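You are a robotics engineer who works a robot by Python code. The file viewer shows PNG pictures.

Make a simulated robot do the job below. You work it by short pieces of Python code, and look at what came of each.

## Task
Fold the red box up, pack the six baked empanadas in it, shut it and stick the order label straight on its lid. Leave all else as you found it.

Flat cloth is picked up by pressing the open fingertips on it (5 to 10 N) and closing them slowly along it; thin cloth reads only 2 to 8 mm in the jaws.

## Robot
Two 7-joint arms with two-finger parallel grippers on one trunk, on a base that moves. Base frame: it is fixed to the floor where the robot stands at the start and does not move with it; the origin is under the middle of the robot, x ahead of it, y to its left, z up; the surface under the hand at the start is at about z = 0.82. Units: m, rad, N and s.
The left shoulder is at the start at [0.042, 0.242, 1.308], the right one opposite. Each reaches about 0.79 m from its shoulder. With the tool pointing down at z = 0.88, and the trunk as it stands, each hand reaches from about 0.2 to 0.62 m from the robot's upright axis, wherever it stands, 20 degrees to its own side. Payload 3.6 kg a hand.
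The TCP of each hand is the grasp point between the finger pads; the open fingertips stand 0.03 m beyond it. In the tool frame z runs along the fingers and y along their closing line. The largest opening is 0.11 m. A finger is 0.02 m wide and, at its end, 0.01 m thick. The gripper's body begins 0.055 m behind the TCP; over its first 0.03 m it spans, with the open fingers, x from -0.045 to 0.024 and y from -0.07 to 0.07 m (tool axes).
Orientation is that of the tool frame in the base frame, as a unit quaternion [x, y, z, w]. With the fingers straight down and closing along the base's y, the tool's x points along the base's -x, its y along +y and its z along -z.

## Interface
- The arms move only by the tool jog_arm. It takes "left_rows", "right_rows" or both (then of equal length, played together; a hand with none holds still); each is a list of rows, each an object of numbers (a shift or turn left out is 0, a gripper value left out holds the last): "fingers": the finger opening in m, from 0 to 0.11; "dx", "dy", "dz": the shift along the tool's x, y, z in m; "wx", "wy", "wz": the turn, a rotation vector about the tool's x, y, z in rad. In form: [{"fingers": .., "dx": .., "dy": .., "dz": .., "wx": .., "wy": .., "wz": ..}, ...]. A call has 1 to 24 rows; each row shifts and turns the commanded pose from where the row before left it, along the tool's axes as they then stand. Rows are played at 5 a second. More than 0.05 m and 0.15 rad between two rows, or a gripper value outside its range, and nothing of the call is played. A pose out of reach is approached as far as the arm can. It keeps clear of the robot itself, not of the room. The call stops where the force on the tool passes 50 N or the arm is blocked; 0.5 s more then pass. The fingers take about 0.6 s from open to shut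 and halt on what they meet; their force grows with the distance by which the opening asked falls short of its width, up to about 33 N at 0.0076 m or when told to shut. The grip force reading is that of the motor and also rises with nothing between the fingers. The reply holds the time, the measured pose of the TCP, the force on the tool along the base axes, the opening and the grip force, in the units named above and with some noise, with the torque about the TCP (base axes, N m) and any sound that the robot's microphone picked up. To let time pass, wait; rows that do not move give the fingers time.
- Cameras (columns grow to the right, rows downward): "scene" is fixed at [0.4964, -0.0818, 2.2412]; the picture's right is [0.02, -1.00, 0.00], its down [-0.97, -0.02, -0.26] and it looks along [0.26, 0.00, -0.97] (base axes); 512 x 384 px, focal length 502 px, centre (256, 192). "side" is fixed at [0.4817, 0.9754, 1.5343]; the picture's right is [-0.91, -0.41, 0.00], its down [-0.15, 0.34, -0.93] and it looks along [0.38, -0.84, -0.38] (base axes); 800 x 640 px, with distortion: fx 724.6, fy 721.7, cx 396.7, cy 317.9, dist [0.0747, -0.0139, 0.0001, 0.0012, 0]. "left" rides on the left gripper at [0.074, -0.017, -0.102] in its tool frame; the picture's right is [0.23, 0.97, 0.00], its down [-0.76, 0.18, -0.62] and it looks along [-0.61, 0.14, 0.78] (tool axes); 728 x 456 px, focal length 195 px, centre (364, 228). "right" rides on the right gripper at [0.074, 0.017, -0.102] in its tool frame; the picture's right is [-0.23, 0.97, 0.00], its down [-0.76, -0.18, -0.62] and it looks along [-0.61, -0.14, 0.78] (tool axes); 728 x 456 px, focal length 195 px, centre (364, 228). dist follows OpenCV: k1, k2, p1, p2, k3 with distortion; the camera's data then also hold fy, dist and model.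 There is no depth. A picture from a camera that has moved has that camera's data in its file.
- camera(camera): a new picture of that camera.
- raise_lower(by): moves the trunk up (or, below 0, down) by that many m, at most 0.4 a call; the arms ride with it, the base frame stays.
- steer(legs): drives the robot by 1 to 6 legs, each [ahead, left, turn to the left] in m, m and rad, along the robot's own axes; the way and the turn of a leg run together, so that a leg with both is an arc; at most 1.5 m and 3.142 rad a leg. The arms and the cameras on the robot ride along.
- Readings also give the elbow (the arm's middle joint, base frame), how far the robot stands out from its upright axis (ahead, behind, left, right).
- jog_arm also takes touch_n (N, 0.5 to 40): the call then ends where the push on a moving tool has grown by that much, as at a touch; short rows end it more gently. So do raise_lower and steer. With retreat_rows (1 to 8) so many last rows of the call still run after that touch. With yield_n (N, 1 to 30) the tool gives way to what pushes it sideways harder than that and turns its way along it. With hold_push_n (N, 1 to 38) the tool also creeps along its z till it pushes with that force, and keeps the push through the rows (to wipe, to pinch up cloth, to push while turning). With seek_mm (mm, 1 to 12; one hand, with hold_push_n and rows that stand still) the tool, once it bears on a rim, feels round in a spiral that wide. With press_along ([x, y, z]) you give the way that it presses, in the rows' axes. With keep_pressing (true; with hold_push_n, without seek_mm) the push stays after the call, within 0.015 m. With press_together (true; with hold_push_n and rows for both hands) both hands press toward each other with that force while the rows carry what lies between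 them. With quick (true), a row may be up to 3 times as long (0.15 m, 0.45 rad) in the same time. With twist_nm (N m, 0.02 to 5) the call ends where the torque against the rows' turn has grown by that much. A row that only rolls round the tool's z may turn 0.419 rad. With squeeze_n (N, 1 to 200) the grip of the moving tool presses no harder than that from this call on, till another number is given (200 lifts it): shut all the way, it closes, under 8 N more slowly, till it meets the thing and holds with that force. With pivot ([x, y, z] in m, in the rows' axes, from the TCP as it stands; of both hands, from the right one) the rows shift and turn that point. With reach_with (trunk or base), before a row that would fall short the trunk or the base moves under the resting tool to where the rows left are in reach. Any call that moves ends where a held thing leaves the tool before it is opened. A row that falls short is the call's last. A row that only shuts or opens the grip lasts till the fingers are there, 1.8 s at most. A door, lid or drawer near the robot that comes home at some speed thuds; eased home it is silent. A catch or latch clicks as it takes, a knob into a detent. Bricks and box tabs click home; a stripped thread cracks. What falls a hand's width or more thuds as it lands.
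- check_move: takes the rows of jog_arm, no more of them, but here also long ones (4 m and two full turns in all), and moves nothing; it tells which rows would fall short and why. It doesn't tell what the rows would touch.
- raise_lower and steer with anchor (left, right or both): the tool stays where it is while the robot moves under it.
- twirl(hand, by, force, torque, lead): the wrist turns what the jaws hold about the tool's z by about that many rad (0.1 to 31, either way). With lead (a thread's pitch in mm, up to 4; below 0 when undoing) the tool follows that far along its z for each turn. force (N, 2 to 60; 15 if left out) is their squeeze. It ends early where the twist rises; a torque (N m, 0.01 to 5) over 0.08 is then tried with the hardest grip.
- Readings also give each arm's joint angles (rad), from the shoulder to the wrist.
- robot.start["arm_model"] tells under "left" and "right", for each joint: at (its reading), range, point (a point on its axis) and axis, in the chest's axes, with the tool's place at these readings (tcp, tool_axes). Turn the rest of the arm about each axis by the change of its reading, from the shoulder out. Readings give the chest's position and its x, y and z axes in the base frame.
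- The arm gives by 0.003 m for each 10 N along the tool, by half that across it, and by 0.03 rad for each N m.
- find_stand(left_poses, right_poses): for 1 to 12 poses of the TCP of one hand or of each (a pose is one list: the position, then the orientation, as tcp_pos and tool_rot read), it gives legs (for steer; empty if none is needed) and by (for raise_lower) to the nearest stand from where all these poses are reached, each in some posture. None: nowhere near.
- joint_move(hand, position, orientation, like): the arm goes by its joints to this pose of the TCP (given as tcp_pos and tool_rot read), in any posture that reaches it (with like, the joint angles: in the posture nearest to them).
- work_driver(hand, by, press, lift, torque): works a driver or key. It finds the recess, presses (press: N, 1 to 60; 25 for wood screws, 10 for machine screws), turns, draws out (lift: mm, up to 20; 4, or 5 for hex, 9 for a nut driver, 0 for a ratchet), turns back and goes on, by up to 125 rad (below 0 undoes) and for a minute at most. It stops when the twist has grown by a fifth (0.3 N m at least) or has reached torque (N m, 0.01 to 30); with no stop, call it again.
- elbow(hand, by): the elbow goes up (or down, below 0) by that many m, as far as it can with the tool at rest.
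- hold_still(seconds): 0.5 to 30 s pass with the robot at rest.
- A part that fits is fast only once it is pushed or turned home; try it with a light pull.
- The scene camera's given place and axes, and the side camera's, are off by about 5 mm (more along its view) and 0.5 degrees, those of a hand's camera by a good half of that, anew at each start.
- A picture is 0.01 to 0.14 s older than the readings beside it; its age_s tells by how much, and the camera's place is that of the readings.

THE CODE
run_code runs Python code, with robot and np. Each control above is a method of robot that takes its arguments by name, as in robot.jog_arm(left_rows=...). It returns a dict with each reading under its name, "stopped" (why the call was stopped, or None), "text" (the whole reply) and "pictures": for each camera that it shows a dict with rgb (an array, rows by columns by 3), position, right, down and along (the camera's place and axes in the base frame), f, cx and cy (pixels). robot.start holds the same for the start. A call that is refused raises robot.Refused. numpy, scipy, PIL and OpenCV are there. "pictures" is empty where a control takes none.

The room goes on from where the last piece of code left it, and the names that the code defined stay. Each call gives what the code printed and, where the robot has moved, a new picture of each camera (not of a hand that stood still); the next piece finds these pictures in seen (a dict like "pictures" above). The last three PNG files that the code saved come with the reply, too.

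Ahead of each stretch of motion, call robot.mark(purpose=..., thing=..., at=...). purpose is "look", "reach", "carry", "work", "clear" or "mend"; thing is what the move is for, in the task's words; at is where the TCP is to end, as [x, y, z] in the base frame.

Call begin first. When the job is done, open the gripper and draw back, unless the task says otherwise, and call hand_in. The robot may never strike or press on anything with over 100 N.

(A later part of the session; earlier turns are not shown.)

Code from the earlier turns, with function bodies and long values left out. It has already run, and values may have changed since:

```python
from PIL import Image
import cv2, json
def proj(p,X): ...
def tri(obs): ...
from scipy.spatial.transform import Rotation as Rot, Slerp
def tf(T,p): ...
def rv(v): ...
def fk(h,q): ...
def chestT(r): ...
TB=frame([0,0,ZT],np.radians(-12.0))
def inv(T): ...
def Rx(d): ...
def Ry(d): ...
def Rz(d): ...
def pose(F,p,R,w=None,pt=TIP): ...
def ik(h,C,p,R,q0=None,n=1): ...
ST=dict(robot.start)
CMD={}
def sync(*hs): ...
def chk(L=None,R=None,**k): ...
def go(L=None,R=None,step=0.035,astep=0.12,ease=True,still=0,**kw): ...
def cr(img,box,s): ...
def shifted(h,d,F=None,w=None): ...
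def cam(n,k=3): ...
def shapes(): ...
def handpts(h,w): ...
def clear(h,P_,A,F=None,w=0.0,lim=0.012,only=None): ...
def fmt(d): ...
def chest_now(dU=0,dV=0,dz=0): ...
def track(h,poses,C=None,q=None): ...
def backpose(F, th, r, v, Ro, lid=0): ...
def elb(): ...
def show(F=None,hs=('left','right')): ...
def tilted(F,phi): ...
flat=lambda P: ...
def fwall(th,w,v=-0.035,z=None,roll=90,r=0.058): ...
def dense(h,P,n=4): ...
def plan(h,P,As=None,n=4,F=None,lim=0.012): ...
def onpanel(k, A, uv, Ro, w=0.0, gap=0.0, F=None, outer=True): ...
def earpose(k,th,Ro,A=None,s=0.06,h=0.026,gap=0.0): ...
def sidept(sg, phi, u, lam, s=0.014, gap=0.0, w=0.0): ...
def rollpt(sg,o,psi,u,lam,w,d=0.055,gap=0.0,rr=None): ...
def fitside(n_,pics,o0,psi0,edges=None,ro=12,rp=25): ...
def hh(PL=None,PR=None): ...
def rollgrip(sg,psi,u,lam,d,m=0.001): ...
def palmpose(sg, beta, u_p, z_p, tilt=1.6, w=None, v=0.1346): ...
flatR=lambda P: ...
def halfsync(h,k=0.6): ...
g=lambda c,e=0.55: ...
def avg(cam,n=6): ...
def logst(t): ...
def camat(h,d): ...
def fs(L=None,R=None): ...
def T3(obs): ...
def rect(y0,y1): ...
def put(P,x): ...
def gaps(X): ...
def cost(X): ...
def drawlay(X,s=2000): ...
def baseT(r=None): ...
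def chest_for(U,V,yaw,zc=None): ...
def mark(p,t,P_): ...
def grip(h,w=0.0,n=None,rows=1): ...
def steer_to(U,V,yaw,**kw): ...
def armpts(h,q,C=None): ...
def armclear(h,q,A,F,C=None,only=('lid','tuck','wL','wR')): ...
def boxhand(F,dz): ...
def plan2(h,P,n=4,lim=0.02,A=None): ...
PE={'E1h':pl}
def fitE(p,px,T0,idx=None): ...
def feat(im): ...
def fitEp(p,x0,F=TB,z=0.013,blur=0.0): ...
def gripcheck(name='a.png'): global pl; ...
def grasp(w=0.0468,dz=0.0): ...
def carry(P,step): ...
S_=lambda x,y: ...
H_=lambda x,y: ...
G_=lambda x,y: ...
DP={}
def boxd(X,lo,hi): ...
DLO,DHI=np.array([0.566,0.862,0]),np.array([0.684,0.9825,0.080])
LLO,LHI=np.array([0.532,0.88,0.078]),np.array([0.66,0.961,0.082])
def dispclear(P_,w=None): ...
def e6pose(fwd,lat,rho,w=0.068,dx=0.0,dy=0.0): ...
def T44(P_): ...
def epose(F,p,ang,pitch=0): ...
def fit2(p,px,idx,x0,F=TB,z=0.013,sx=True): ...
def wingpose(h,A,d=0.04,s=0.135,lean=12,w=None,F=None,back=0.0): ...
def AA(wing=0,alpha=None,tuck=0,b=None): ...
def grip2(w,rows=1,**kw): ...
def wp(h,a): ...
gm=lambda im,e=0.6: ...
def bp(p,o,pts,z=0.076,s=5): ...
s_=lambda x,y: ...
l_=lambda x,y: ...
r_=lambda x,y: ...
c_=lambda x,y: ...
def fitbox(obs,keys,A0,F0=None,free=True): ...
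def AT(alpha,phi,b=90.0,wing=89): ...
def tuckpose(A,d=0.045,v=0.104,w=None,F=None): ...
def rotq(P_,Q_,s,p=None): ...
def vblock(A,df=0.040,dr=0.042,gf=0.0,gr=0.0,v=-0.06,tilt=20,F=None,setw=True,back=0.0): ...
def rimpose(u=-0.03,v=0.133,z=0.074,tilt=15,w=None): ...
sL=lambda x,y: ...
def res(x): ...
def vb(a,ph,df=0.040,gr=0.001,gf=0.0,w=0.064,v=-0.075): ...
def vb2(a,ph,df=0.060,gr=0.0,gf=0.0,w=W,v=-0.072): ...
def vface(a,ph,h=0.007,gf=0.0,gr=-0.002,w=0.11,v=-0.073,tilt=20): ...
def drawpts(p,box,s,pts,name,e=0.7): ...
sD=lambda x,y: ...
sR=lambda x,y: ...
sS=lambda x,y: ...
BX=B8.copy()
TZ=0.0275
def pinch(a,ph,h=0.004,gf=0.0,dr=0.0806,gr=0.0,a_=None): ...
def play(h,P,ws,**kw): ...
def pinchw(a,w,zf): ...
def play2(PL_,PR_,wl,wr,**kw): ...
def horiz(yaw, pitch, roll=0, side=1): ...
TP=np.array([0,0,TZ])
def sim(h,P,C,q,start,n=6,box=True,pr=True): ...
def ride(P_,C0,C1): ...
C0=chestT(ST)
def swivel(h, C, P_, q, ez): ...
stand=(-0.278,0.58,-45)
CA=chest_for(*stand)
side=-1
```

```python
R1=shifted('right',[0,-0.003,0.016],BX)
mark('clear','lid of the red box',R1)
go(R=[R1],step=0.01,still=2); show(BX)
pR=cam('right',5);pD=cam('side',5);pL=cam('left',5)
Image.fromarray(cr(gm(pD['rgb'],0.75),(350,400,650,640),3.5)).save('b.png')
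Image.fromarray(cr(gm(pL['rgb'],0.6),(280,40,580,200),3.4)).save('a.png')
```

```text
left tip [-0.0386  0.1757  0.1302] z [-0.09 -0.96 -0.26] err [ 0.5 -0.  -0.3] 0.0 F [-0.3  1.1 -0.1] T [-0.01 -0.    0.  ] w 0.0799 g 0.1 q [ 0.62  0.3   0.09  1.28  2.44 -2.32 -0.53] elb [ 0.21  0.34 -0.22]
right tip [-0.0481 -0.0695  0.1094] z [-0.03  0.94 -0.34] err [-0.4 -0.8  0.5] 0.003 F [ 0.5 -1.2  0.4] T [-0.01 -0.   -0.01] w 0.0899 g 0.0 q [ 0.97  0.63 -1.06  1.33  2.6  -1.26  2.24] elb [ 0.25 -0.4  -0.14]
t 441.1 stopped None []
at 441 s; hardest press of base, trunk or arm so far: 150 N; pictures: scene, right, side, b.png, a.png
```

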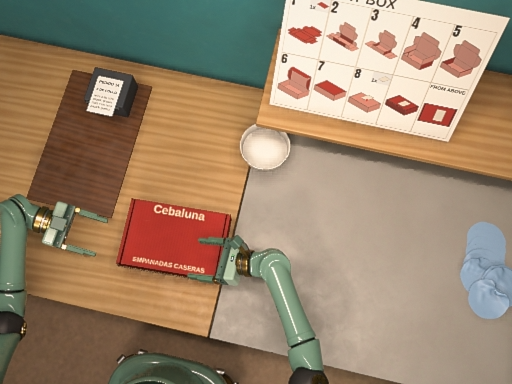

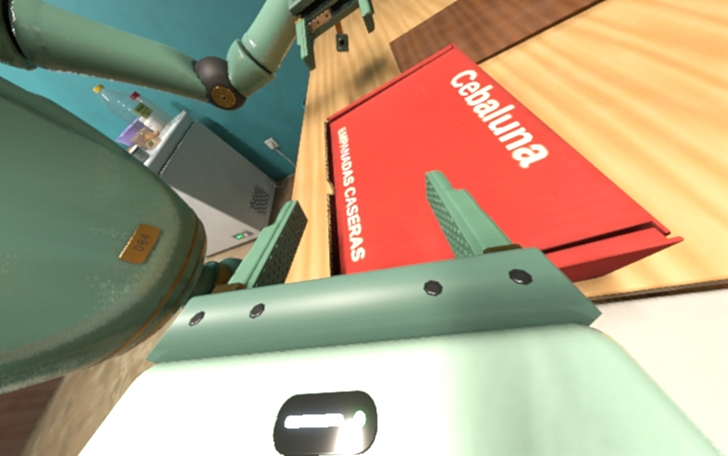

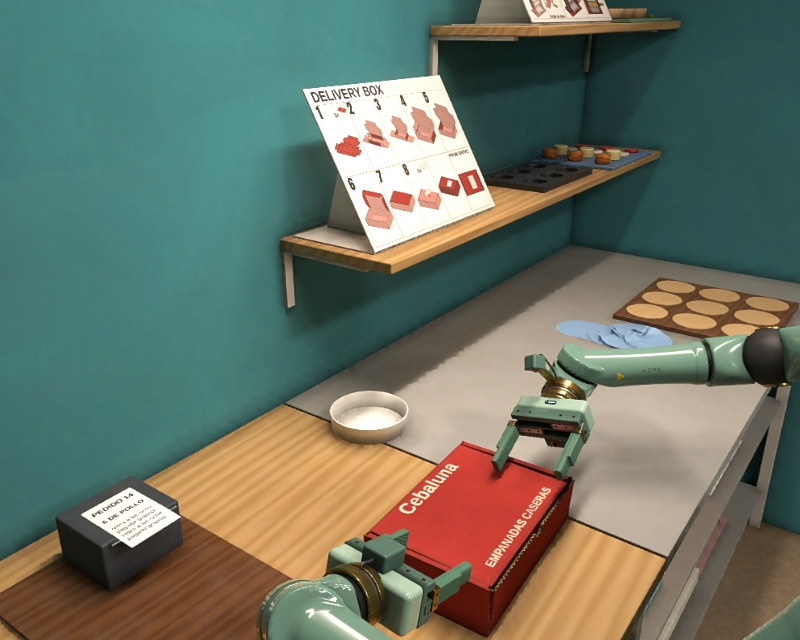

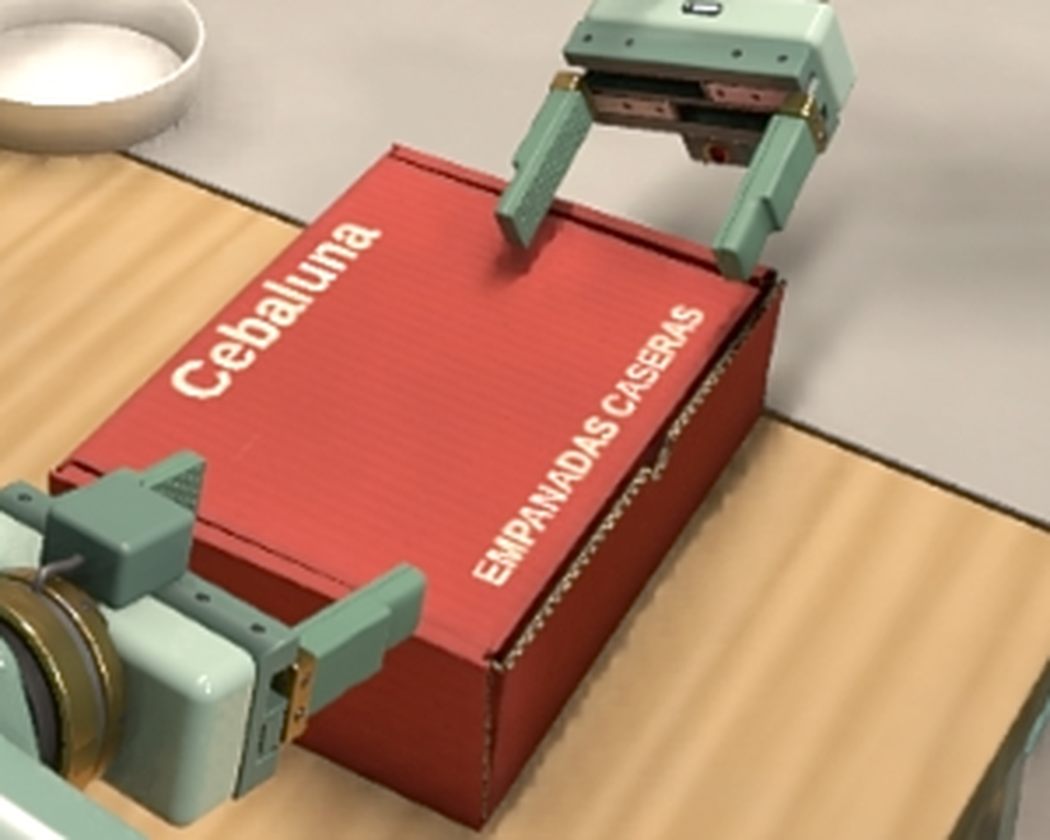

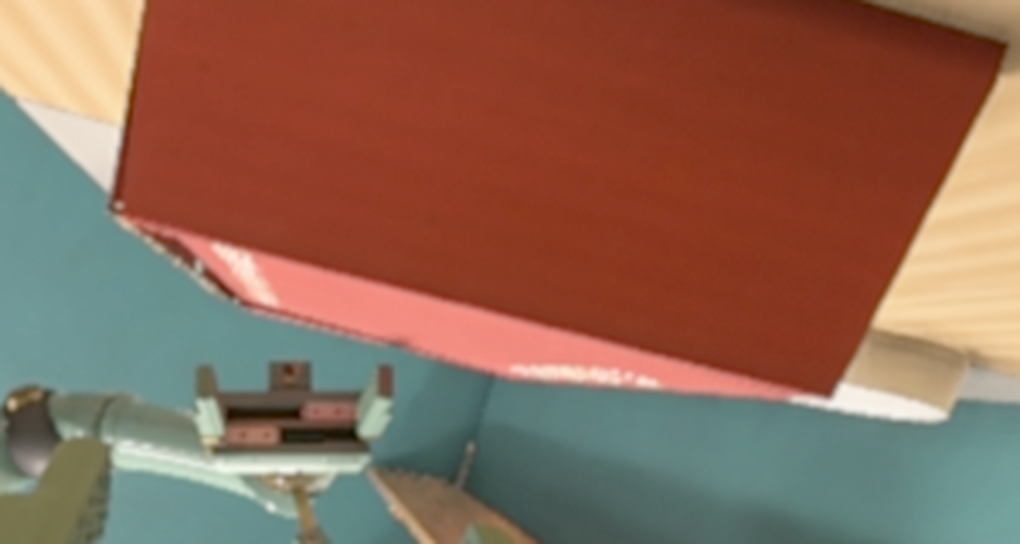

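```python
sync('left'); C0=chestT(ST); side=-1
TRA=pose(TB,[0.44,0.58,0.17],horiz(-18,33,0,side),0.0,TP); TR0=ride(TRA,CA,C0)
q0=sim('left',[TR0],C0,ST['left_joint angles'],CMD['left'],n=12); qL=swivel('left',C0,TR0,q0,-0.16); print(np.round(qL,2))
qa=np.array(ST['left_joint angles'])
for s in np.linspace(0,1,9):
    q=qa+(qL-qa)*s; pp,RR,pts,_=fk('left',q); P_=(tf(C0,pp),C0[:3,:3]@RR,0.08)
    X=tf(inv(TB),P_[0]+np.vstack(list(handpts('left',0.08).values()))@P_[1].T)
    print(round(s,2),np.round(tf(inv(TB),P_[0]),3),'zmin %.3f Umax %.3f'%(X[:,2].min(),X[:,0].max()),np.round(pts[3],2),{k:round(d*1000) for k,d in clear('left',P_,AT(0,90),BX,lim=0.03).items()})
def flat(yaw,pitch):
    # tool along +U turned by yaw, pitched down; closing line level; camera up
    z=np.array([1.,0,0]); x=np.array([0,0,1.]); return Rz(yaw)@Ry(pitch)@np.c_[x,np.cross(z,x),z]
RT=pose(TB,[0.17,0.49,0.19],flat(55,35),0.035,TP)
qR=sim('right',[RT],C0,ST['right_joint angles'],CMD['right'],n=8)
CB=chest_for(-0.385,0.50,0); st=ride(RT,C0,CB)
qR=sim('right',[pose(TB,[0.25,0.57,0.13],flat(55,40),0.035,TP),pose(TB,[0.275,0.60,0.08],flat(55,40),0.035,TP),pose(TB,[0.195,0.60,0.08],flat(55,40),0.035,TP)],CB,qR,st)
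```

```text
tip [0.19  1.117 0.169] e 0.0001 [ 0.28  0.29  0.47  2.09  0.63 -1.63 -0.99] elb [ 0.13  0.34 -0.28] j2min 0.28 ey 0.34 zmin 0.115 trunk r 0.246 box 0.195
[ 0.    1.02  0.12  2.09  0.7  -1.38 -0.25]
0.0 [0.188 0.818 0.138] zmin 0.071 Umax 0.249 [ 0.22  0.34 -0.22] {}
0.12 [0.185 0.86  0.106] zmin 0.067 Umax 0.243 [ 0.19  0.36 -0.23] {}
0.25 [0.18  0.907 0.082] zmin 0.052 Umax 0.237 [ 0.17  0.39 -0.23] {}
0.38 [0.175 0.957 0.069] zmin 0.039 Umax 0.231 [ 0.15  0.41 -0.23] {}
0.5 [0.17  1.007 0.068] zmin 0.030 Umax 0.226 [ 0.12  0.44 -0.22] {'fin:table': 30}
0.62 [0.166 1.051 0.081] zmin 0.035 Umax 0.221 [ 0.1   0.46 -0.21] {}
0.75 [0.165 1.086 0.106] zmin 0.054 Umax 0.219 [ 0.08  0.48 -0.2 ] {}
0.88 [0.166 1.105 0.142] zmin 0.086 Umax 0.219 [ 0.06  0.49 -0.18] {}
1.0 [0.17  1.107 0.184] zmin 0.126 Umax 0.221 [ 0.05  0.51 -0.16] {}
tip [0.17 0.49 0.19] e 0.0001 [ 2.25  0.83 -2.57  2.17  2.86  0.18  1.89] elb [ 0.21 -0.46  0.12] j2min 0.71 ey 0.43 zmin 0.137 trunk r 0.421 box 0.088
tip [0.25 0.57 0.13] e 0.0001 [ 1.89  0.05 -2.39  1.25  2.86 -0.06  2.4 ] elb [ 0.32 -0.24  0.08] j2min 0.05 ey 0.24 zmin 0.189 trunk r 9.000 box 0.111
tip [0.275 0.6   0.08 ] e 0.0000 [ 1.66 -0.07 -2.32  0.88  2.86 -0.2   2.37] elb [ 0.33 -0.2   0.01] j2min -0.07 ey 0.20 zmin 0.139 trunk r 0.504 box 0.061
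tip [0.195 0.6   0.08 ] e 0.0000 [ 1.86 -0.04 -2.47  1.39  2.84  0.21  2.36] elb [ 0.32 -0.21  0.07] j2min -0.05 ey 0.20 zmin 0.139 trunk r 0.417 box 0.061
at 441 s; hardest press of base, trunk or arm so far: 150 N; pictures: none, as the robot has not moved
```

```python
for yw,pt_,tip in [(80,25,[0.20,0.53,0.17]),(70,28,[0.22,0.53,0.17])]:
  for SB in [(-0.385,0.50,0),(-0.39,0.50,8)]:
    print(yw,SB); RT=pose(TB,tip,flat(yw,pt_),0.035,TP)
    qR=sim('right',[RT],C0,ST['right_joint angles'],CMD['right'],n=8)
    CB=chest_for(*SB); st=ride(RT,C0,CB)
    qR=sim('right',[pose(TB,[0.25,0.58,0.13],flat(65,33),0.035,TP),pose(TB,[0.26,0.60,0.08],flat(65,33),0.035,TP),pose(TB,[0.195,0.60,0.08],flat(65,33),0.035,TP)],CB,qR,st)
print('left')
best=[]
rng=np.random.default_rng(0); dv=Rot.from_matrix(CMD['left'][1].T@TR0[1]).as_rotvec()
for i in range(60):
    dp=rng.uniform([-0.08,-0.06,0.0],[0.06,0.10,0.10]); dw=rng.uniform(-0.35,0.35,3)
    M=((CMD['left'][0]+TR0[0])/2+TB[:3,:3]@dp,CMD['left'][1]@rv(dv/2+dw),0.04)
    q=sim('left',[M,TR0],C0,ST['left_joint angles'],CMD['left'],n=5,pr=False); best.append((fk('left',q)[2][3][2],dp,dw,M,q))
best.sort(key=lambda b:-b[0])
for b in best[:4]: print(round(b[0],3),np.round(b[1],2),np.round(b[2],2),np.round(b[4],2))
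```

```text
80 (-0.385, 0.5, 0)
tip [0.2  0.53 0.17] e 0.0000 [ 1.03  0.82 -1.06  1.7   2.25 -0.92  2.38] elb [ 0.23 -0.45 -0.11] j2min 0.66 ey 0.41 zmin 0.131 trunk r 0.400 box 0.082
tip [0.25 0.58 0.13] e 0.0001 [ 1.27  0.23 -1.33  1.14  1.74 -0.68  2.81] elb [ 0.32 -0.29 -0.08] j2min 0.23 ey 0.29 zmin 0.174 trunk r 9.000 box 0.096
tip [0.26 0.6  0.08] e 0.0000 [ 1.19  0.08 -1.26  0.88  1.82 -0.66  2.55] elb [ 0.31 -0.24 -0.11] j2min 0.08 ey 0.24 zmin 0.124 trunk r 0.417 box 0.046
tip [0.195 0.6   0.08 ] e 0.0001 [ 1.04  0.23 -1.19  1.31  1.36 -0.71  3.  ] elb [ 0.29 -0.29 -0.15] j2min 0.13 ey 0.25 zmin 0.124 trunk r 0.323 box 0.046
80 (-0.39, 0.5, 8)
tip [0.2  0.53 0.17] e 0.0000 [ 1.03  0.82 -1.06  1.7   2.25 -0.92  2.38] elb [ 0.23 -0.45 -0.11] j2min 0.66 ey 0.41 zmin 0.131 trunk r 0.400 box 0.082
tip [0.25 0.58 0.13] e 0.0000 [ 1.25  0.46 -1.33  1.33  1.62 -0.63  2.97] elb [ 0.3  -0.36 -0.08] j2min 0.46 ey 0.36 zmin 0.174 trunk r 9.000 box 0.096
tip [0.26 0.6  0.08] e 0.0000 [ 1.18  0.34 -1.3   1.12  1.69 -0.57  2.76] elb [ 0.3  -0.32 -0.11] j2min 0.34 ey 0.32 zmin 0.124 trunk r 0.433 box 0.046
tip [0.195 0.6   0.08 ] e 0.0001 [ 0.75  0.26 -0.73  1.48  1.21 -0.99  3.  ] elb [ 0.24 -0.3  -0.21] j2min 0.26 ey 0.30 zmin 0.124 trunk r 0.264 box 0.046
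70 (-0.385, 0.5, 0)
tip [0.22 0.53 0.17] e 0.0001 [ 1.11  0.84 -1.17  1.77  1.97 -0.72  2.64] elb [ 0.23 -0.46 -0.09] j2min 0.66 ey 0.41 zmin 0.132 trunk r 0.401 box 0.082
tip [0.25 0.58 0.13] e 0.0001 [ 1.27  0.23 -1.31  1.13  1.73 -0.69  2.81] elb [ 0.32 -0.29 -0.09] j2min 0.23 ey 0.29 zmin 0.174 trunk r 9.000 box 0.096
tip [0.26 0.6  0.08] e 0.0000 [ 1.19  0.08 -1.25  0.88  1.81 -0.67  2.56] elb [ 0.31 -0.24 -0.11] j2min 0.08 ey 0.24 zmin 0.124 trunk r 0.417 box 0.046
tip [0.195 0.6   0.08 ] e 0.0001 [ 1.04  0.23 -1.19  1.31  1.36 -0.71  3.  ] elb [ 0.29 -0.29 -0.15] j2min 0.12 ey 0.25 zmin 0.124 trunk r 0.322 box 0.046
70 (-0.39, 0.5, 8)
tip [0.22 0.53 0.17] e 0.0001 [ 1.11  0.84 -1.17  1.77  1.97 -0.72  2.64] elb [ 0.23 -0.46 -0.09] j2min 0.66 ey 0.41 zmin 0.132 trunk r 0.401 box 0.082
tip [0.25 0.58 0.13] e 0.0000 [ 1.25  0.46 -1.31  1.33  1.61 -0.64  2.98] elb [ 0.3  -0.36 -0.09] j2min 0.46 ey 0.36 zmin 0.174 trunk r 9.000 box 0.096
tip [0.26 0.6  0.08] e 0.0000 [ 1.17  0.33 -1.29  1.12  1.68 -0.58  2.76] elb [ 0.3  -0.32 -0.11] j2min 0.33 ey 0.32 zmin 0.124 trunk r 0.427 box 0.046
tip [0.195 0.6   0.08 ] e 0.0001 [ 0.75  0.26 -0.73  1.48  1.21 -0.99  3.  ] elb [ 0.24 -0.3  -0.21] j2min 0.26 ey 0.30 zmin 0.124 trunk r 0.264 box 0.046
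left
-0.241 [0.03 0.02 0.09] [-0.3   0.24 -0.3 ] [ 0.12  0.63  0.3   2.09  0.69 -1.53 -0.63]
-0.251 [ 0.05 -0.    0.06] [ 0.07  0.24 -0.25] [ 0.15  0.57  0.33  2.09  0.68 -1.55 -0.69]
-0.252 [0.06 0.06 0.05] [-0.05  0.26 -0.29] [ 0.15  0.56  0.33  2.09  0.68 -1.55 -0.7 ]
-0.254 [0.04 0.02 0.09] [ 0.19  0.29 -0.26] [ 0.16  0.55  0.34  2.09  0.68 -1.56 -0.71]
at 441 s; hardest press of base, trunk or arm so far: 150 N; pictures: none, as the robot has not moved
```

```python
M=best[0][3]; q=sim('left',[M,TR0],C0,ST['left_joint angles'],CMD['left'],n=8)
P=[pose(TB,[0.59,0.555,0.09],horiz(-16,35,0,side),0.0,TP),pose(TB,[0.62,0.535,0.025],horiz(-16,35,0,side),0.0,TP),pose(TB,[0.595,0.425,0.02],horiz(-16,35,0,side),0.0,TP),pose(TB,[0.585,0.54,0.10],horiz(-12,33,0,side),0.02,TP),pose(TB,[0.50,0.78,0.14],horiz(-3,18,0,side),0.02,TP),pose(TB,[0.50,0.92,0.085],horiz(0,6,0,side),0.02,TP),pose(TB,[0.56,0.92,0.08],horiz(0,6,0,side),0.02,TP)]
q=sim('left',P,CA,q,TRA)
pS=cam('scene',7); pD=cam('side',7)
Image.fromarray(cr(pS['rgb'],(225,110,305,185),11)).save('a.png'); Image.fromarray(cr(pD['rgb'],(315,375,425,460),8)).save('b.png')
print([k for k in PE.keys()] if isinstance(PE,dict) else type(PE)); print(robot.start['pictures'].keys())
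Image.fromarray(np.hstack([cr(robot.start['pictures']['scene']['rgb'],(245,115,335,195),6),cr(robot.start['pictures']['side']['rgb'],(335,355,455,461),4.53)[:480]])).save('c.png')
```

```text
tip [0.221 0.982 0.232] e 0.0000 [ 0.67  0.68  0.03  1.97  1.63 -2.29  0.19] elb [ 0.19  0.44 -0.17] j2min 0.34 ey 0.35 zmin 0.119 trunk r 0.277 box 0.198
tip [0.19  1.117 0.169] e 0.0001 [ 0.12  0.63  0.29  2.09  0.69 -1.53 -0.62] elb [ 0.08  0.43 -0.24] j2min 0.62 ey 0.43 zmin 0.209 trunk r 0.294 box 0.317
tip [0.59  0.555 0.09 ] e 0.0000 [ 0.57  0.66  0.01  1.24  0.53 -0.99 -0.92] elb [ 0.18  0.43 -0.19] j2min 0.65 ey 0.43 zmin 0.099 trunk r 0.297 box 0.041
tip [0.62  0.535 0.025] e 0.0001 [ 0.77  0.58 -0.12  0.77  0.41 -0.62 -1.07] elb [ 0.22  0.41 -0.17] j2min 0.58 ey 0.41 zmin 0.073 trunk r 0.339 box 0.052
tip [0.595 0.425 0.02 ] e 0.0001 [ 0.95  0.36 -0.15  0.57  0.04 -0.6  -0.84] elb [ 0.28  0.35 -0.15] j2min 0.36 ey 0.35 zmin 0.068 trunk r 0.340 box 0.047
tip [0.585 0.54  0.1  ] e 0.0000 [ 0.59  0.56  0.07  1.28  0.37 -1.05 -0.83] elb [ 0.19  0.41 -0.2 ] j2min 0.40 ey 0.36 zmin 0.081 trunk r 0.313 box 0.042
tip [0.5  0.78 0.14] e 0.0001 [-0.26  0.61  0.67  1.84  0.34 -0.78 -0.76] elb [-0.02  0.44 -0.24] j2min 0.60 ey 0.42 zmin 0.100 trunk r 0.292 box 0.031
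tip [0.5   0.92  0.085] e 0.0000 [-0.35  0.55  0.82  1.4   0.09 -0.01 -0.94] elb [-0.05  0.42 -0.25] j2min 0.55 ey 0.42 zmin 0.059 trunk r 0.285 box 0.069
tip [0.56 0.92 0.08] e 0.0000 [-0.16  0.71  0.69  1.09  0.07  0.09 -0.96] elb [ 0.01  0.46 -0.22] j2min 0.58 ey 0.43 zmin 0.054 trunk r 0.289 box 0.117
['E1h', 'E3g', 'E3g_side', 'E3up', 'wingL', 'E4g', 'E5g', 'E5drop', 'sd6', 'sc6', 'E6pre', 'E6b', 'packed']
dict_keys(['scene', 'right', 'left', 'side'])
at 441 s; hardest press of base, trunk or arm so far: 150 N; pictures: a.png, b.png, c.png
```

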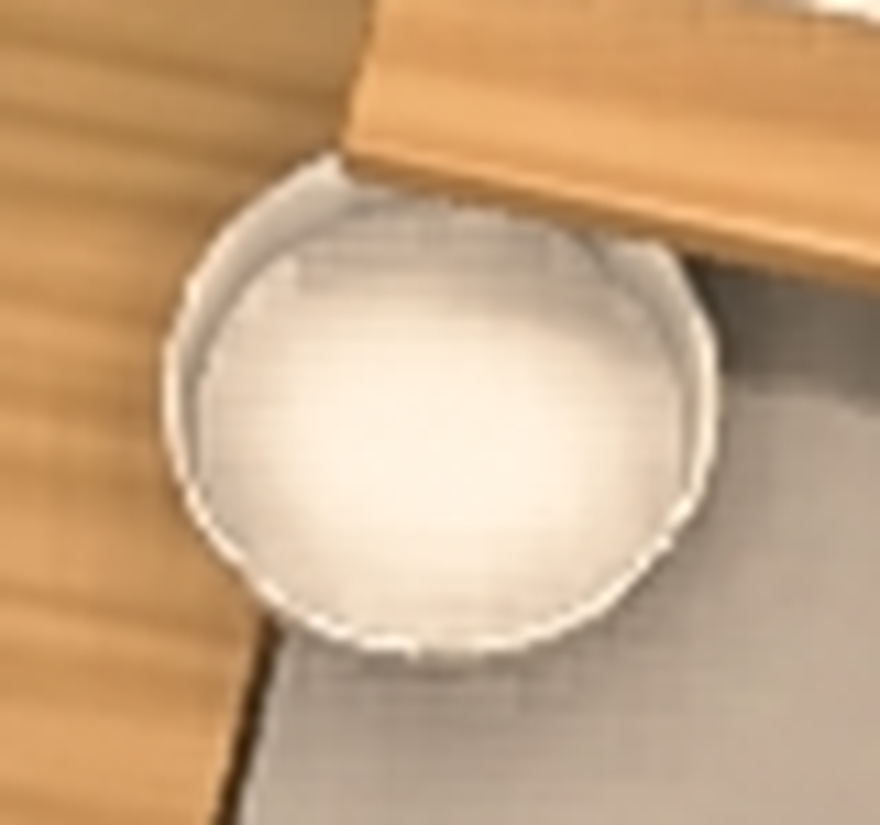

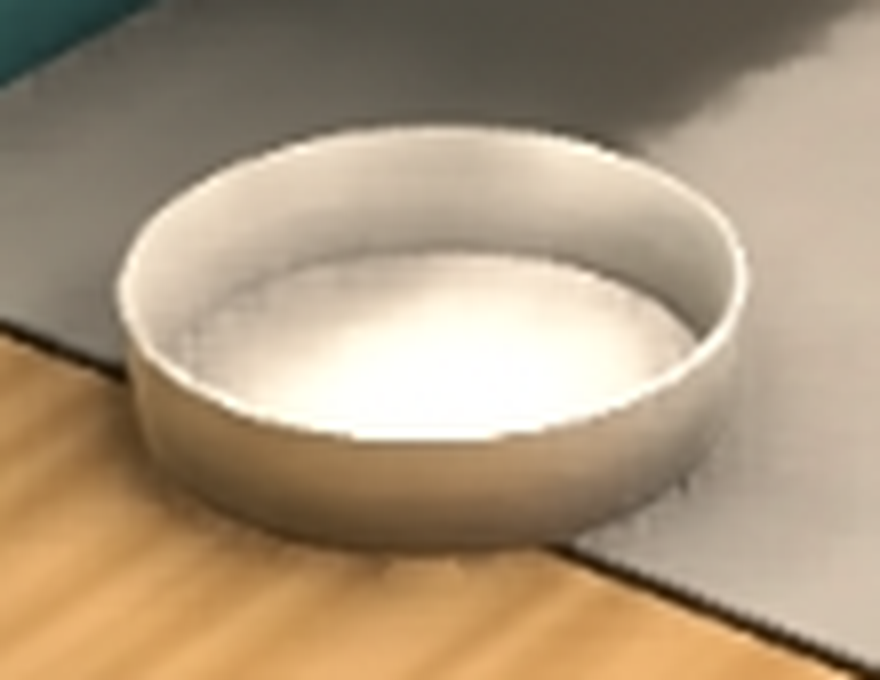

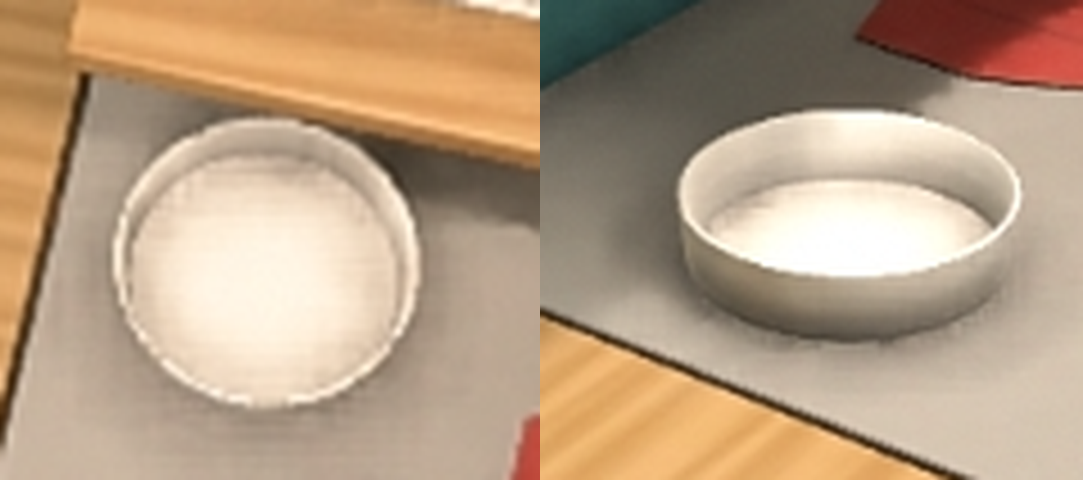

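```python
Bn,e1=tri([(pS,265.2,145.7),(pD,369.1,410.2)]); Bo,e2=tri([(pS,289.5,158.7),(pD,403.3,397.4)])
Bn=tf(inv(TB),Bn); Bo=tf(inv(TB),Bo); print(np.round(Bn,4),e1,np.round(Bo,4),e2)
rB=(748-118)/8/2/pD['f']*((tf(TB,Bn)-pD['position'])@pD['along']); rB2=(720-165)/11/2/pS['f']*((tf(TB,Bn)-pS['position'])@pS['along']); print(rB,rB2)
RT=pose(TB,[0.20,0.52,0.18],flat(78,27)@Rz(0),0.0,TP)
RM=pose(TB,[0.192,0.535,0.155],inv(TB)[:3,:3]@CMD['right'][1]@rv(0.5*Rot.from_matrix(CMD['right'][1].T@RT[1]).as_rotvec()),0.0,TP)
PLt=[(M[0],M[1],0.0),(TR0[0],TR0[1],0.0)]; PRt=[RM,RT]
sim('right',PRt,C0,ST['right_joint angles'],CMD['right']); chk(L=PLt,R=PRt)
print([{k:round(d*1000) for k,d in clear('right',x,AT(0,90),BX,lim=0.02).items()} for x in dense('right',PRt,3)])
print([{k:round(d*1000) for k,d in clear('left',x,AT(0,90),BX,lim=0.03).items()} for x in dense('left',PLt,3)])
```

```text
[0.5684 0.435  0.0337] [array([0. , 0.1]), array([-0.1, -0. ])] [0.5447 0.3569 0.0342] [array([-0. , -0.1]), array([0.1, 0. ])]
0.07430650000237192 0.07445938747517276
tip [0.192 0.535 0.155] e 0.0000 [ 1.02  0.77 -1.06  1.6   2.4  -1.04  2.36] elb [ 0.23 -0.44 -0.12] j2min 0.66 ey 0.41 zmin 0.130 trunk r 0.400 box 0.082
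tip [0.2  0.52 0.18] e 0.0000 [ 1.07  0.86 -1.08  1.75  2.2  -0.9   2.46] elb [ 0.22 -0.46 -0.1 ] j2min 0.78 ey 0.44 zmin 0.182 trunk r 9.000 box 0.126
check: every row is in reach
[{}, {}, {}, {}, {}, {}]
[{}, {}, {}, {}, {}, {}]
at 441 s; hardest press of base, trunk or arm so far: 150 N; pictures: scene, side
```

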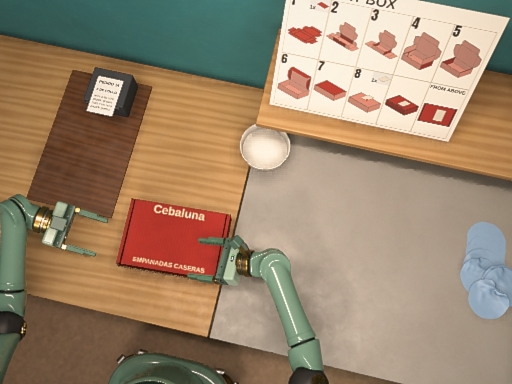

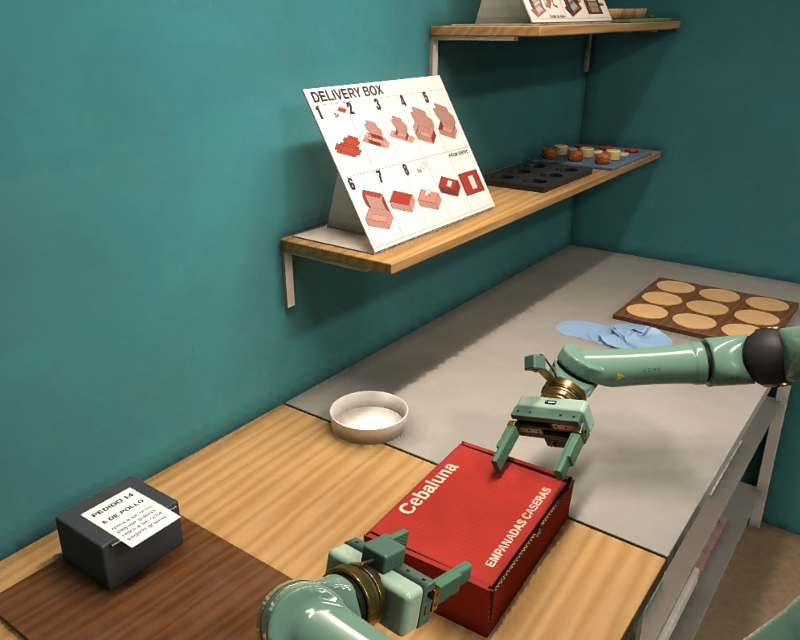

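```python
PLt=[(M[0],M[1],0.002),(TR0[0],TR0[1],None)]; PRt=[(RM[0],RM[1],None),(RT[0],RT[1],0.002)]
mark('clear','red box',RT)
go(L=PLt,R=PRt,step=0.04,astep=0.135); show(TB)
if not ST['stopped']:
    mark('mend','white bowl',TRA)
    steer_to(-0.287,0.575,-45); sync(); show(TB)
```

```text
left tip [0.1922 1.1174 0.1676] z [ 0.75  0.37 -0.55] err [ 0.1 -0.5 -0.1] 0.007 F [-0.3  0.3 -0.5] T [-0.03  0.03  0.01] w 0.0 g 26.2 q [ 0.12  0.66  0.28  2.09  0.7  -1.52 -0.6 ] elb [ 0.07  0.44 -0.24]
right tip [0.201  0.5219 0.1795] z [ 0.19  0.87 -0.46] err [ 0.4 -0.3  0.7] 0.006 F [0.8 0.3 1.3] T [-0.02 -0.    0.03] w 0.0 g 18.2 q [ 1.07  0.86 -1.08  1.75  2.19 -0.9   2.48] elb [ 0.22 -0.46 -0.1 ]
t 444.7 stopped None []
base [-0.287  0.577] -44.9
left tip [0.4318 0.5762 0.1681] z [ 0.79 -0.26 -0.55] err [0. 0. 0.] 0.0 F [ 0.1 -0.1 -0.7] T [-0.01 -0.02  0.02] w 0.0 g 25.6 q [ 0.12  0.66  0.28  2.09  0.7  -1.52 -0.6 ] elb [ 0.08  0.44 -0.24]
right tip [0.0188 0.1506 0.1781] z [ 0.75  0.48 -0.46] err [0. 0. 0.] 0.0 F [ 0.4 -0.1 -0.1] T [ 0.   -0.02  0.  ] w 0.0 g 18.7 q [ 1.07  0.86 -1.08  1.75  2.2  -0.9   2.48] elb [ 0.22 -0.46 -0.09]
t 447.3 stopped None []
at 447 s; hardest press of base, trunk or arm so far: 150 N; pictures: scene, right, left, side
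```

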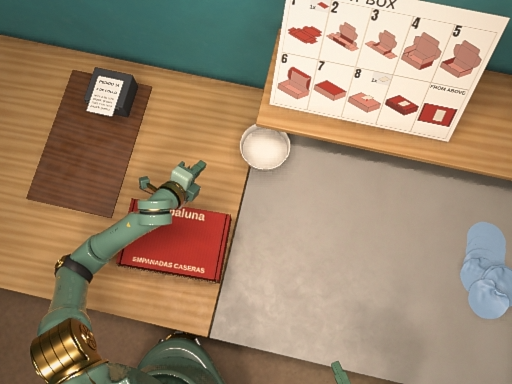

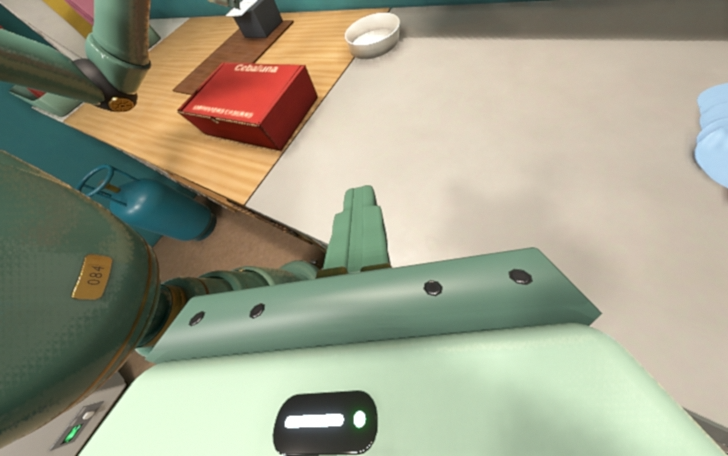

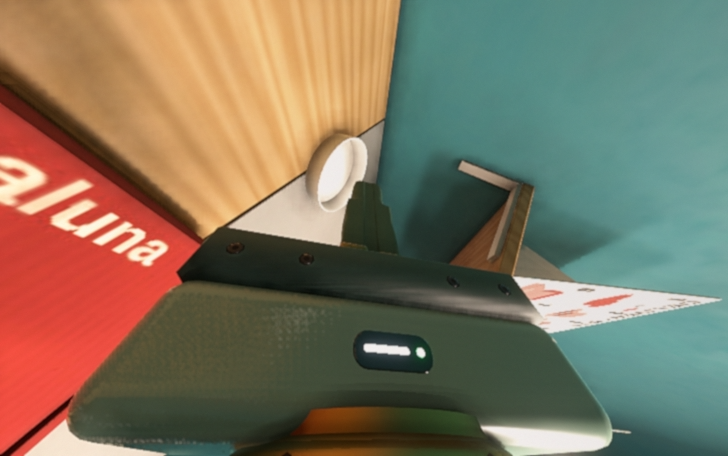

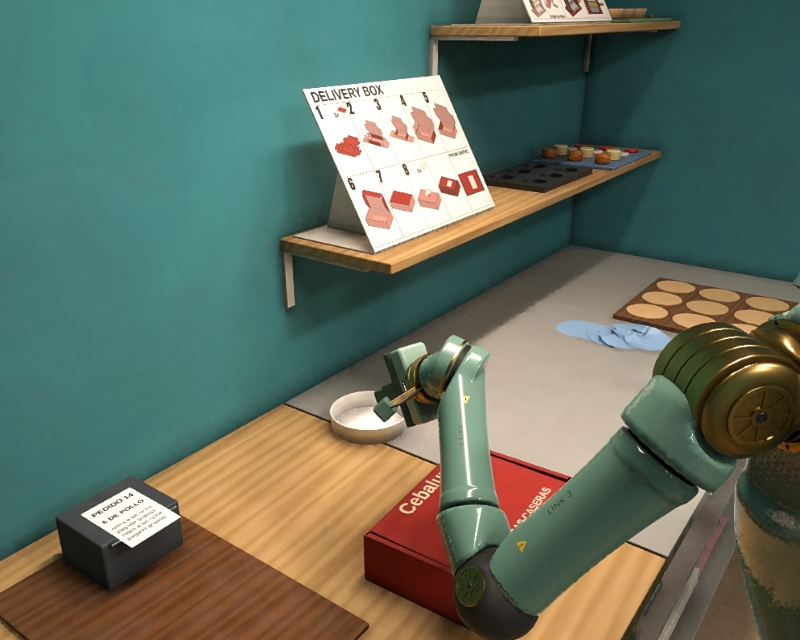

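```python
CA=chestT(ST); dB=(Bo-Bn)*[1,1,0]; LB=np.linalg.norm(dB); dB/=LB; tB=np.array([-dB[1],dB[0],0]); yawB=np.degrees(np.arctan2(tB[1],tB[0]))
def bowlp(s,z=0.019,pitch=37,w=None): return pose(TB,Bn*[1,1,0]+dB*(s-0.0744-0.010)+tB*0.015+[0,0,z],horiz(yawB,pitch,0,side),w,TP)
PB1=[pose(TB,[0.575,0.565,0.085],horiz(yawB,36,0,side),None,TP),bowlp(-0.02)]; PB2=[bowlp(LB+0.001)]
print(yawB,LB); q=sim('left',PB1+PB2,CA,ST['left_joint angles'],CMD['left'])
for x in dense('left',PB1+PB2,4)[:9]:
    X=tf(inv(TB),x[0]+np.vstack(list(handpts('left',0.0).values()))@x[1].T); r=np.hypot(*(X[:,:2]-Bn[:2]).T)
    print('%.3f %.3f'%(np.hypot(np.maximum(r-0.0744,0),np.maximum(X[:,2]-0.034,0)).min(),X[:,2].min()),{k:round(d*1000) for k,d in clear('left',x,AT(0,90),BX,lim=0.03).items()})
print(np.round(tf(inv(TB),np.array(ST['left_elbow'])),3))
```

```text
-16.86604809593603 0.08157746298440631
tip [0.575 0.565 0.085] e 0.0000 [ 0.54  0.7   0.01  1.26  0.59 -0.99 -0.93] elb [ 0.17  0.44 -0.19] j2min 0.68 ey 0.44 zmin 0.103 trunk r 0.300 box 0.048
tip [0.613 0.531 0.019] e 0.0001 [ 0.84  0.58 -0.16  0.66  0.49 -0.61 -1.15] elb [ 0.24  0.41 -0.15] j2min 0.58 ey 0.41 zmin 0.072 trunk r 0.343 box 0.055
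tip [0.583 0.432 0.019] e 0.0000 [ 0.94  0.4  -0.18  0.62  0.17 -0.66 -0.9 ] elb [ 0.27  0.36 -0.15] j2min 0.40 ey 0.36 zmin 0.072 trunk r 0.352 box 0.048
0.142 0.139 {}
0.111 0.118 {}
0.084 0.097 {}
0.063 0.076 {}
0.046 0.059 {}
0.033 0.043 {}
0.025 0.026 {'fin:table': 26}
0.020 0.010 {'fin:table': 10, 'body:table': 24}
0.000 0.010 {'fin:table': 10, 'body:table': 24}
[0.086 0.823 0.15 ]
at 447 s; hardest press of base, trunk or arm so far: 150 N; pictures: none, as the robot has not moved
```

```python
mark('mend','white bowl',PB2[0])
go(L=PB1,step=[0.04,0.025]); show(TB,('left',))
pL=cam('left'); Image.fromarray(gm(pL['rgb'],0.7)).save('a.png')
if not ST['stopped']:
    go(L=PB2,step=0.012,touch_n=10); show(TB,('left',))
pS=cam('scene',5); pD=cam('side',5)
Image.fromarray(np.hstack([cr(pS['rgb'],(235,115,335,195),5),cr(robot.start['pictures']['scene']['rgb'],(235,115,335,195),5)])).save('b.png')
```

```text
left tip [0.6143 0.5303 0.0158] z [ 0.77 -0.23 -0.6 ] err [-0.7  0.3 -1.7] 0.004 F [ 0.6 -0.6  0.4] T [-0.01  0.03  0.01] w 0.0 g 25.5 q [ 0.84  0.58 -0.17  0.67  0.49 -0.6  -1.15] elb [ 0.23  0.41 -0.15]
t 449.6 stopped None []
left tip [0.5851 0.4327 0.0175] z [ 0.77 -0.23 -0.6 ] err [-0.1  0.8 -0. ] 0.004 F [ 0.  -0.2  1.1] T [-0.01  0.02 -0.01] w 0.0 g 25.3 q [ 0.92  0.4  -0.19  0.64  0.18 -0.67 -0.88] elb [ 0.27  0.36 -0.15]
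t 454.1 stopped None []
at 454 s; hardest press of base, trunk or arm so far: 150 N; pictures: scene, left, side, a.png, b.png
```

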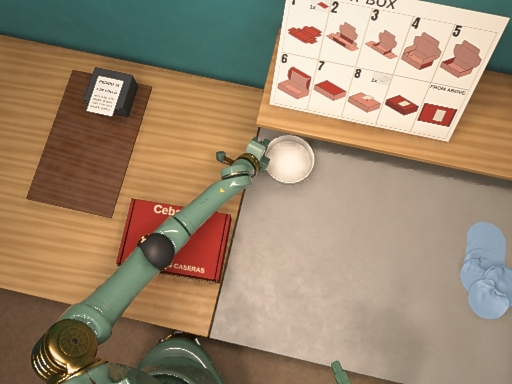

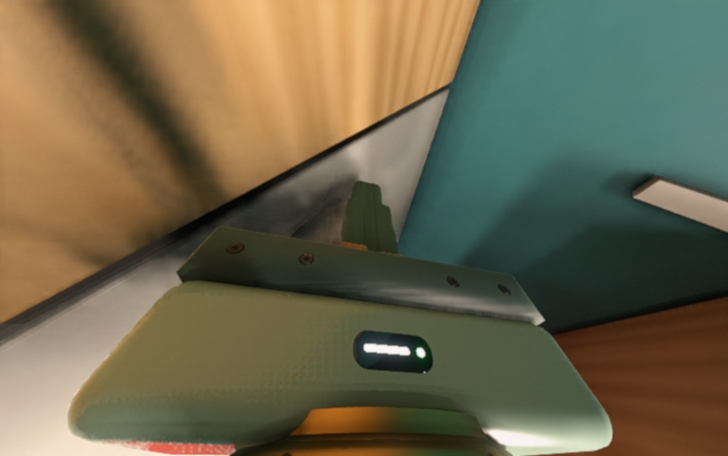

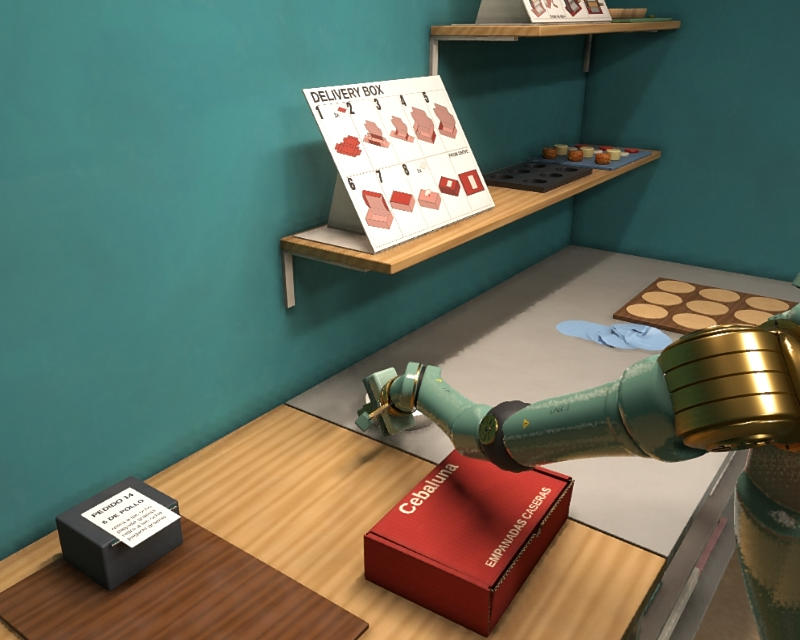

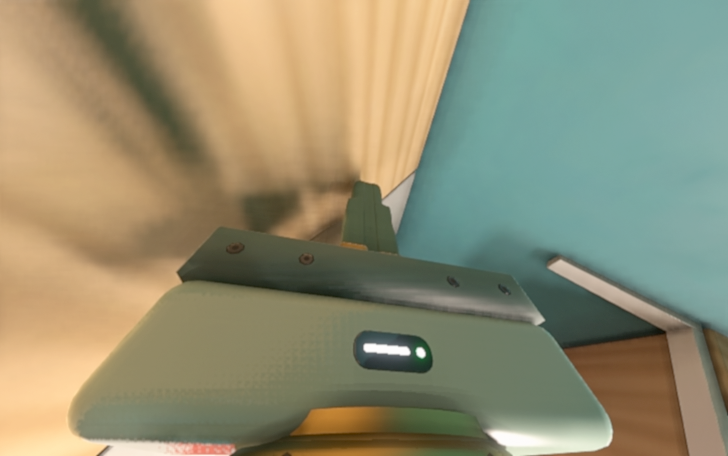

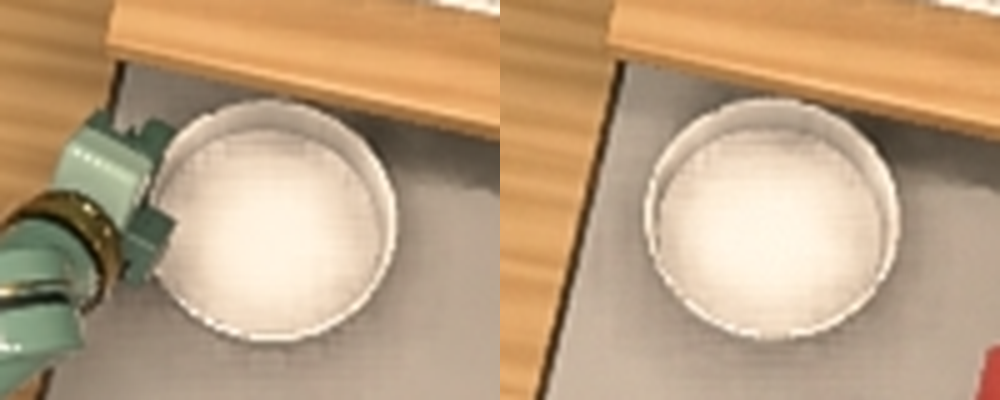

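```python
LC=np.array([0.540,0.9212,0.0803]); YL=-8
def labp(d,dz=0,pitch=3,w=None,dv=0):
    Rm=horiz(YL,pitch,0,side); return pose(TB,LC+[0,dv,dz]+np.array([1,np.tan(np.radians(YL)),0])*d,Rm,w,TP)
PT=[pose(TB,[0.588,0.475,0.045],horiz(-16,37,0,side),None,TP),pose(TB,[0.575,0.58,0.115],horiz(-14,33,0,side),None,TP),pose(TB,[0.50,0.79,0.135],horiz(-10,17,0,side),0.028,TP),labp(-0.045,0.004)]
q=sim('left',PT+[labp(0.02),labp(-0.09,0.04)],CA,ST['left_joint angles'],CMD['left'])
print([np.round(dispclear(x),3).tolist() for x in dense('left',PT,3)])
print([{k:round(d*1000) for k,d in clear('left',x,AT(0,90),BX,lim=0.03).items()} for x in dense('left',PT,3)])
for SB in [(-0.385,0.50,0),(-0.40,0.45,5),(-0.40,0.48,0),(-0.40,0.42,10)]:
    CB=chest_for(*SB); st=ride(labp(-0.09,0.04),CA,CB); print(SB,np.round(tf(inv(TB),st[0]),3))
    sim('left',[pose(TB,[0.20,0.62,0.14],horiz(3+YL,10,0,side),0.0,TP),pose(TB,[0.197,0.596,0.09],horiz(3+YL,10,0,side),0.0,TP)],CB,q,st,n=12)
    st=ride(CMD['right'],CA,CB); sim('right',[pose(TB,[0.26,0.60,0.08],flat(65,33),0.035,TP)],CB,ST['right_joint angles'],st)
```

```text
tip [0.588 0.475 0.045] e 0.0000 [ 0.82  0.49 -0.13  0.87  0.32 -0.83 -0.91] elb [ 0.24  0.39 -0.17] j2min 0.42 ey 0.36 zmin 0.076 trunk r 0.339 box 0.051
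tip [0.575 0.58  0.115] e 0.0000 [ 0.5   0.7   0.08  1.36  0.54 -1.05 -0.86] elb [ 0.16  0.44 -0.19] j2min 0.53 ey 0.40 zmin 0.108 trunk r 0.327 box 0.052
tip [0.5   0.79  0.135] e 0.0000 [-0.37  0.71  0.69  1.73  0.49 -0.54 -0.91] elb [-0.04  0.46 -0.22] j2min 0.71 ey 0.46 zmin 0.124 trunk r 0.316 box 0.060
tip [0.495 0.928 0.084] e 0.0001 [-0.46  0.72  0.69  1.22  0.32  0.32 -1.13] elb [-0.06  0.46 -0.21] j2min 0.69 ey 0.45 zmin 0.051 trunk r 0.314 box 0.079
tip [0.56  0.918 0.08 ] e 0.0001 [-0.18  0.89  0.44  0.86  0.28  0.43 -1.09] elb [ 0.01  0.49 -0.19] j2min 0.75 ey 0.47 zmin 0.047 trunk r 0.333 box 0.141
tip [0.45  0.934 0.12 ] e 0.0001 [-0.66  0.61  0.85  1.5   0.37  0.2  -1.1 ] elb [-0.11  0.44 -0.2 ] j2min 0.61 ey 0.44 zmin 0.053 trunk r 0.320 box 0.148
[[0.299, 0.307, 0.019], [0.286, 0.294, 0.027], [0.273, 0.281, 0.036], [0.244, 0.252, 0.059], [0.218, 0.223, 0.082], [0.198, 0.199, 0.106], [0.166, 0.152, 0.108], [0.143, 0.134, 0.108], [0.101, 0.092, 0.106], [0.077, 0.05, 0.081], [0.072, 0.033, 0.057], [0.073, 0.035, 0.033]]
[{'fin:table': 19}, {'fin:table': 27}, {}, {}, {}, {}, {}, {}, {}, {}, {}, {}]
(-0.385, 0.5, 0) [-0.135  1.257  0.122]
tip [0.2  0.62 0.14] e 0.0001 [ 0.14 -0.2  -0.19  1.94 -0.07 -0.68 -1.36] elb [ 0.09  0.18 -0.3 ] j2min -0.20 ey 0.18 zmin 0.116 trunk r 0.145 box 0.087
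tip [0.197 0.596 0.09 ] e 0.0001 [ 0.09 -0.26 -0.18  1.78 -0.24 -0.46 -1.37] elb [ 0.08  0.16 -0.3 ] j2min -0.26 ey 0.16 zmin 0.075 trunk r 0.123 box 0.064
tip [0.26 0.6  0.08] e 0.0001 [ 1.19  0.09 -1.25  0.88  1.8  -0.67  2.56] elb [ 0.31 -0.24 -0.11] j2min 0.09 ey 0.24 zmin 0.124 trunk r 0.417 box 0.046
(-0.4, 0.45, 5) [-0.217  1.226  0.122]
tip [0.2  0.62 0.14] e 0.0001 [ 0.25 -0.06 -0.23  1.85  0.06 -0.69 -1.31] elb [ 0.13  0.22 -0.29] j2min -0.06 ey 0.22 zmin 0.119 trunk r 0.188 box 0.087
tip [0.197 0.596 0.09 ] e 0.0001 [ 0.2  -0.12 -0.24  1.71 -0.1  -0.49 -1.33] elb [ 0.11  0.2  -0.3 ] j2min -0.12 ey 0.20 zmin 0.075 trunk r 0.173 box 0.064
tip [0.26 0.6  0.08] e 0.0001 [ 1.21  0.04 -1.24  0.78  1.78 -0.63  2.58] elb [ 0.32 -0.23 -0.1 ] j2min 0.04 ey 0.23 zmin 0.124 trunk r 0.451 box 0.046
(-0.4, 0.48, 0) [-0.15   1.237  0.122]
tip [0.2  0.62 0.14] e 0.0001 [ 0.19 -0.13 -0.17  1.9  -0.02 -0.69 -1.32] elb [ 0.11  0.2  -0.3 ] j2min -0.13 ey 0.20 zmin 0.116 trunk r 0.173 box 0.087
tip [0.197 0.596 0.09 ] e 0.0001 [ 0.14 -0.19 -0.17  1.76 -0.18 -0.48 -1.34] elb [ 0.09  0.18 -0.3 ] j2min -0.19 ey 0.18 zmin 0.075 trunk r 0.149 box 0.064
tip [0.26 0.6  0.08] e 0.0001 [ 1.21 -0.05 -1.19  0.65  1.89 -0.71  2.41] elb [ 0.31 -0.2  -0.1 ] j2min -0.05 ey 0.20 zmin 0.124 trunk r 0.459 box 0.046
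(-0.4, 0.42, 10) [-0.285  1.209  0.122]
tip [0.2  0.62 0.14] e 0.0001 [ 0.33 -0.   -0.3   1.77  0.13 -0.67 -1.3 ] elb [ 0.15  0.23 -0.29] j2min -0.00 ey 0.23 zmin 0.119 trunk r 0.197 box 0.087
tip [0.197 0.596 0.09 ] e 0.0001 [ 0.27 -0.06 -0.31  1.64 -0.01 -0.48 -1.34] elb [ 0.13  0.21 -0.29] j2min -0.06 ey 0.21 zmin 0.075 trunk r 0.187 box 0.064
tip [0.26 0.6  0.08] e 0.0001 [ 1.21  0.12 -1.28  0.87  1.66 -0.56  2.74] elb [ 0.32 -0.25 -0.1 ] j2min 0.12 ey 0.25 zmin 0.124 trunk r 0.455 box 0.046
at 454 s; hardest press of base, trunk or arm so far: 150 N; pictures: none, as the robot has not moved
```

```python
mark('reach','order label',labp(0.02))
go(L=PT,step=[0.025,0.04,0.045,0.035]); show(TB,('left',))
pL=cam('left',7); pD=cam('side',7); pS=cam('scene',5)
def drawpoly(p,box,s,polys,name,e=0.7):
    im=cr(gm(p['rgb'],e),box,s).copy()
    for W,c in polys:
        W=np.array(W); W=np.vstack([np.linspace(W[i],W[(i+1)%len(W)],6) for i in range(len(W))]); uv=((proj(p,W)-box[:2])*s).round().astype(np.int32); cv2.polylines(im,[uv],True,c,1)
    Image.fromarray(im).save(name)
LP=tf(TB,np.array([DP[k] for k in ('labFL','labFR','labBR','labBL')]))
drawpoly(pL,(270,90,470,270),5,[(LP,(0,255,255))],'a.png')
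drawpoly(pD,(40,460,300,620),4,[(LP,(0,255,255))],'b.png',1.0)
```

```text
left tip [0.497  0.9276 0.0858] z [ 0.99 -0.14 -0.05] err [-0.5  0.4  1.6] 0.003 F [0.6 0.6 0.8] T [-0.04  0.02  0.01] w 0.028 g 0.0 q [-0.48  0.73  0.68  1.22  0.37  0.33 -1.18] elb [-0.06  0.46 -0.21]
t 457.8 stopped None []
at 458 s; hardest press of base, trunk or arm so far: 150 N; pictures: scene, left, side, a.png, b.png
```

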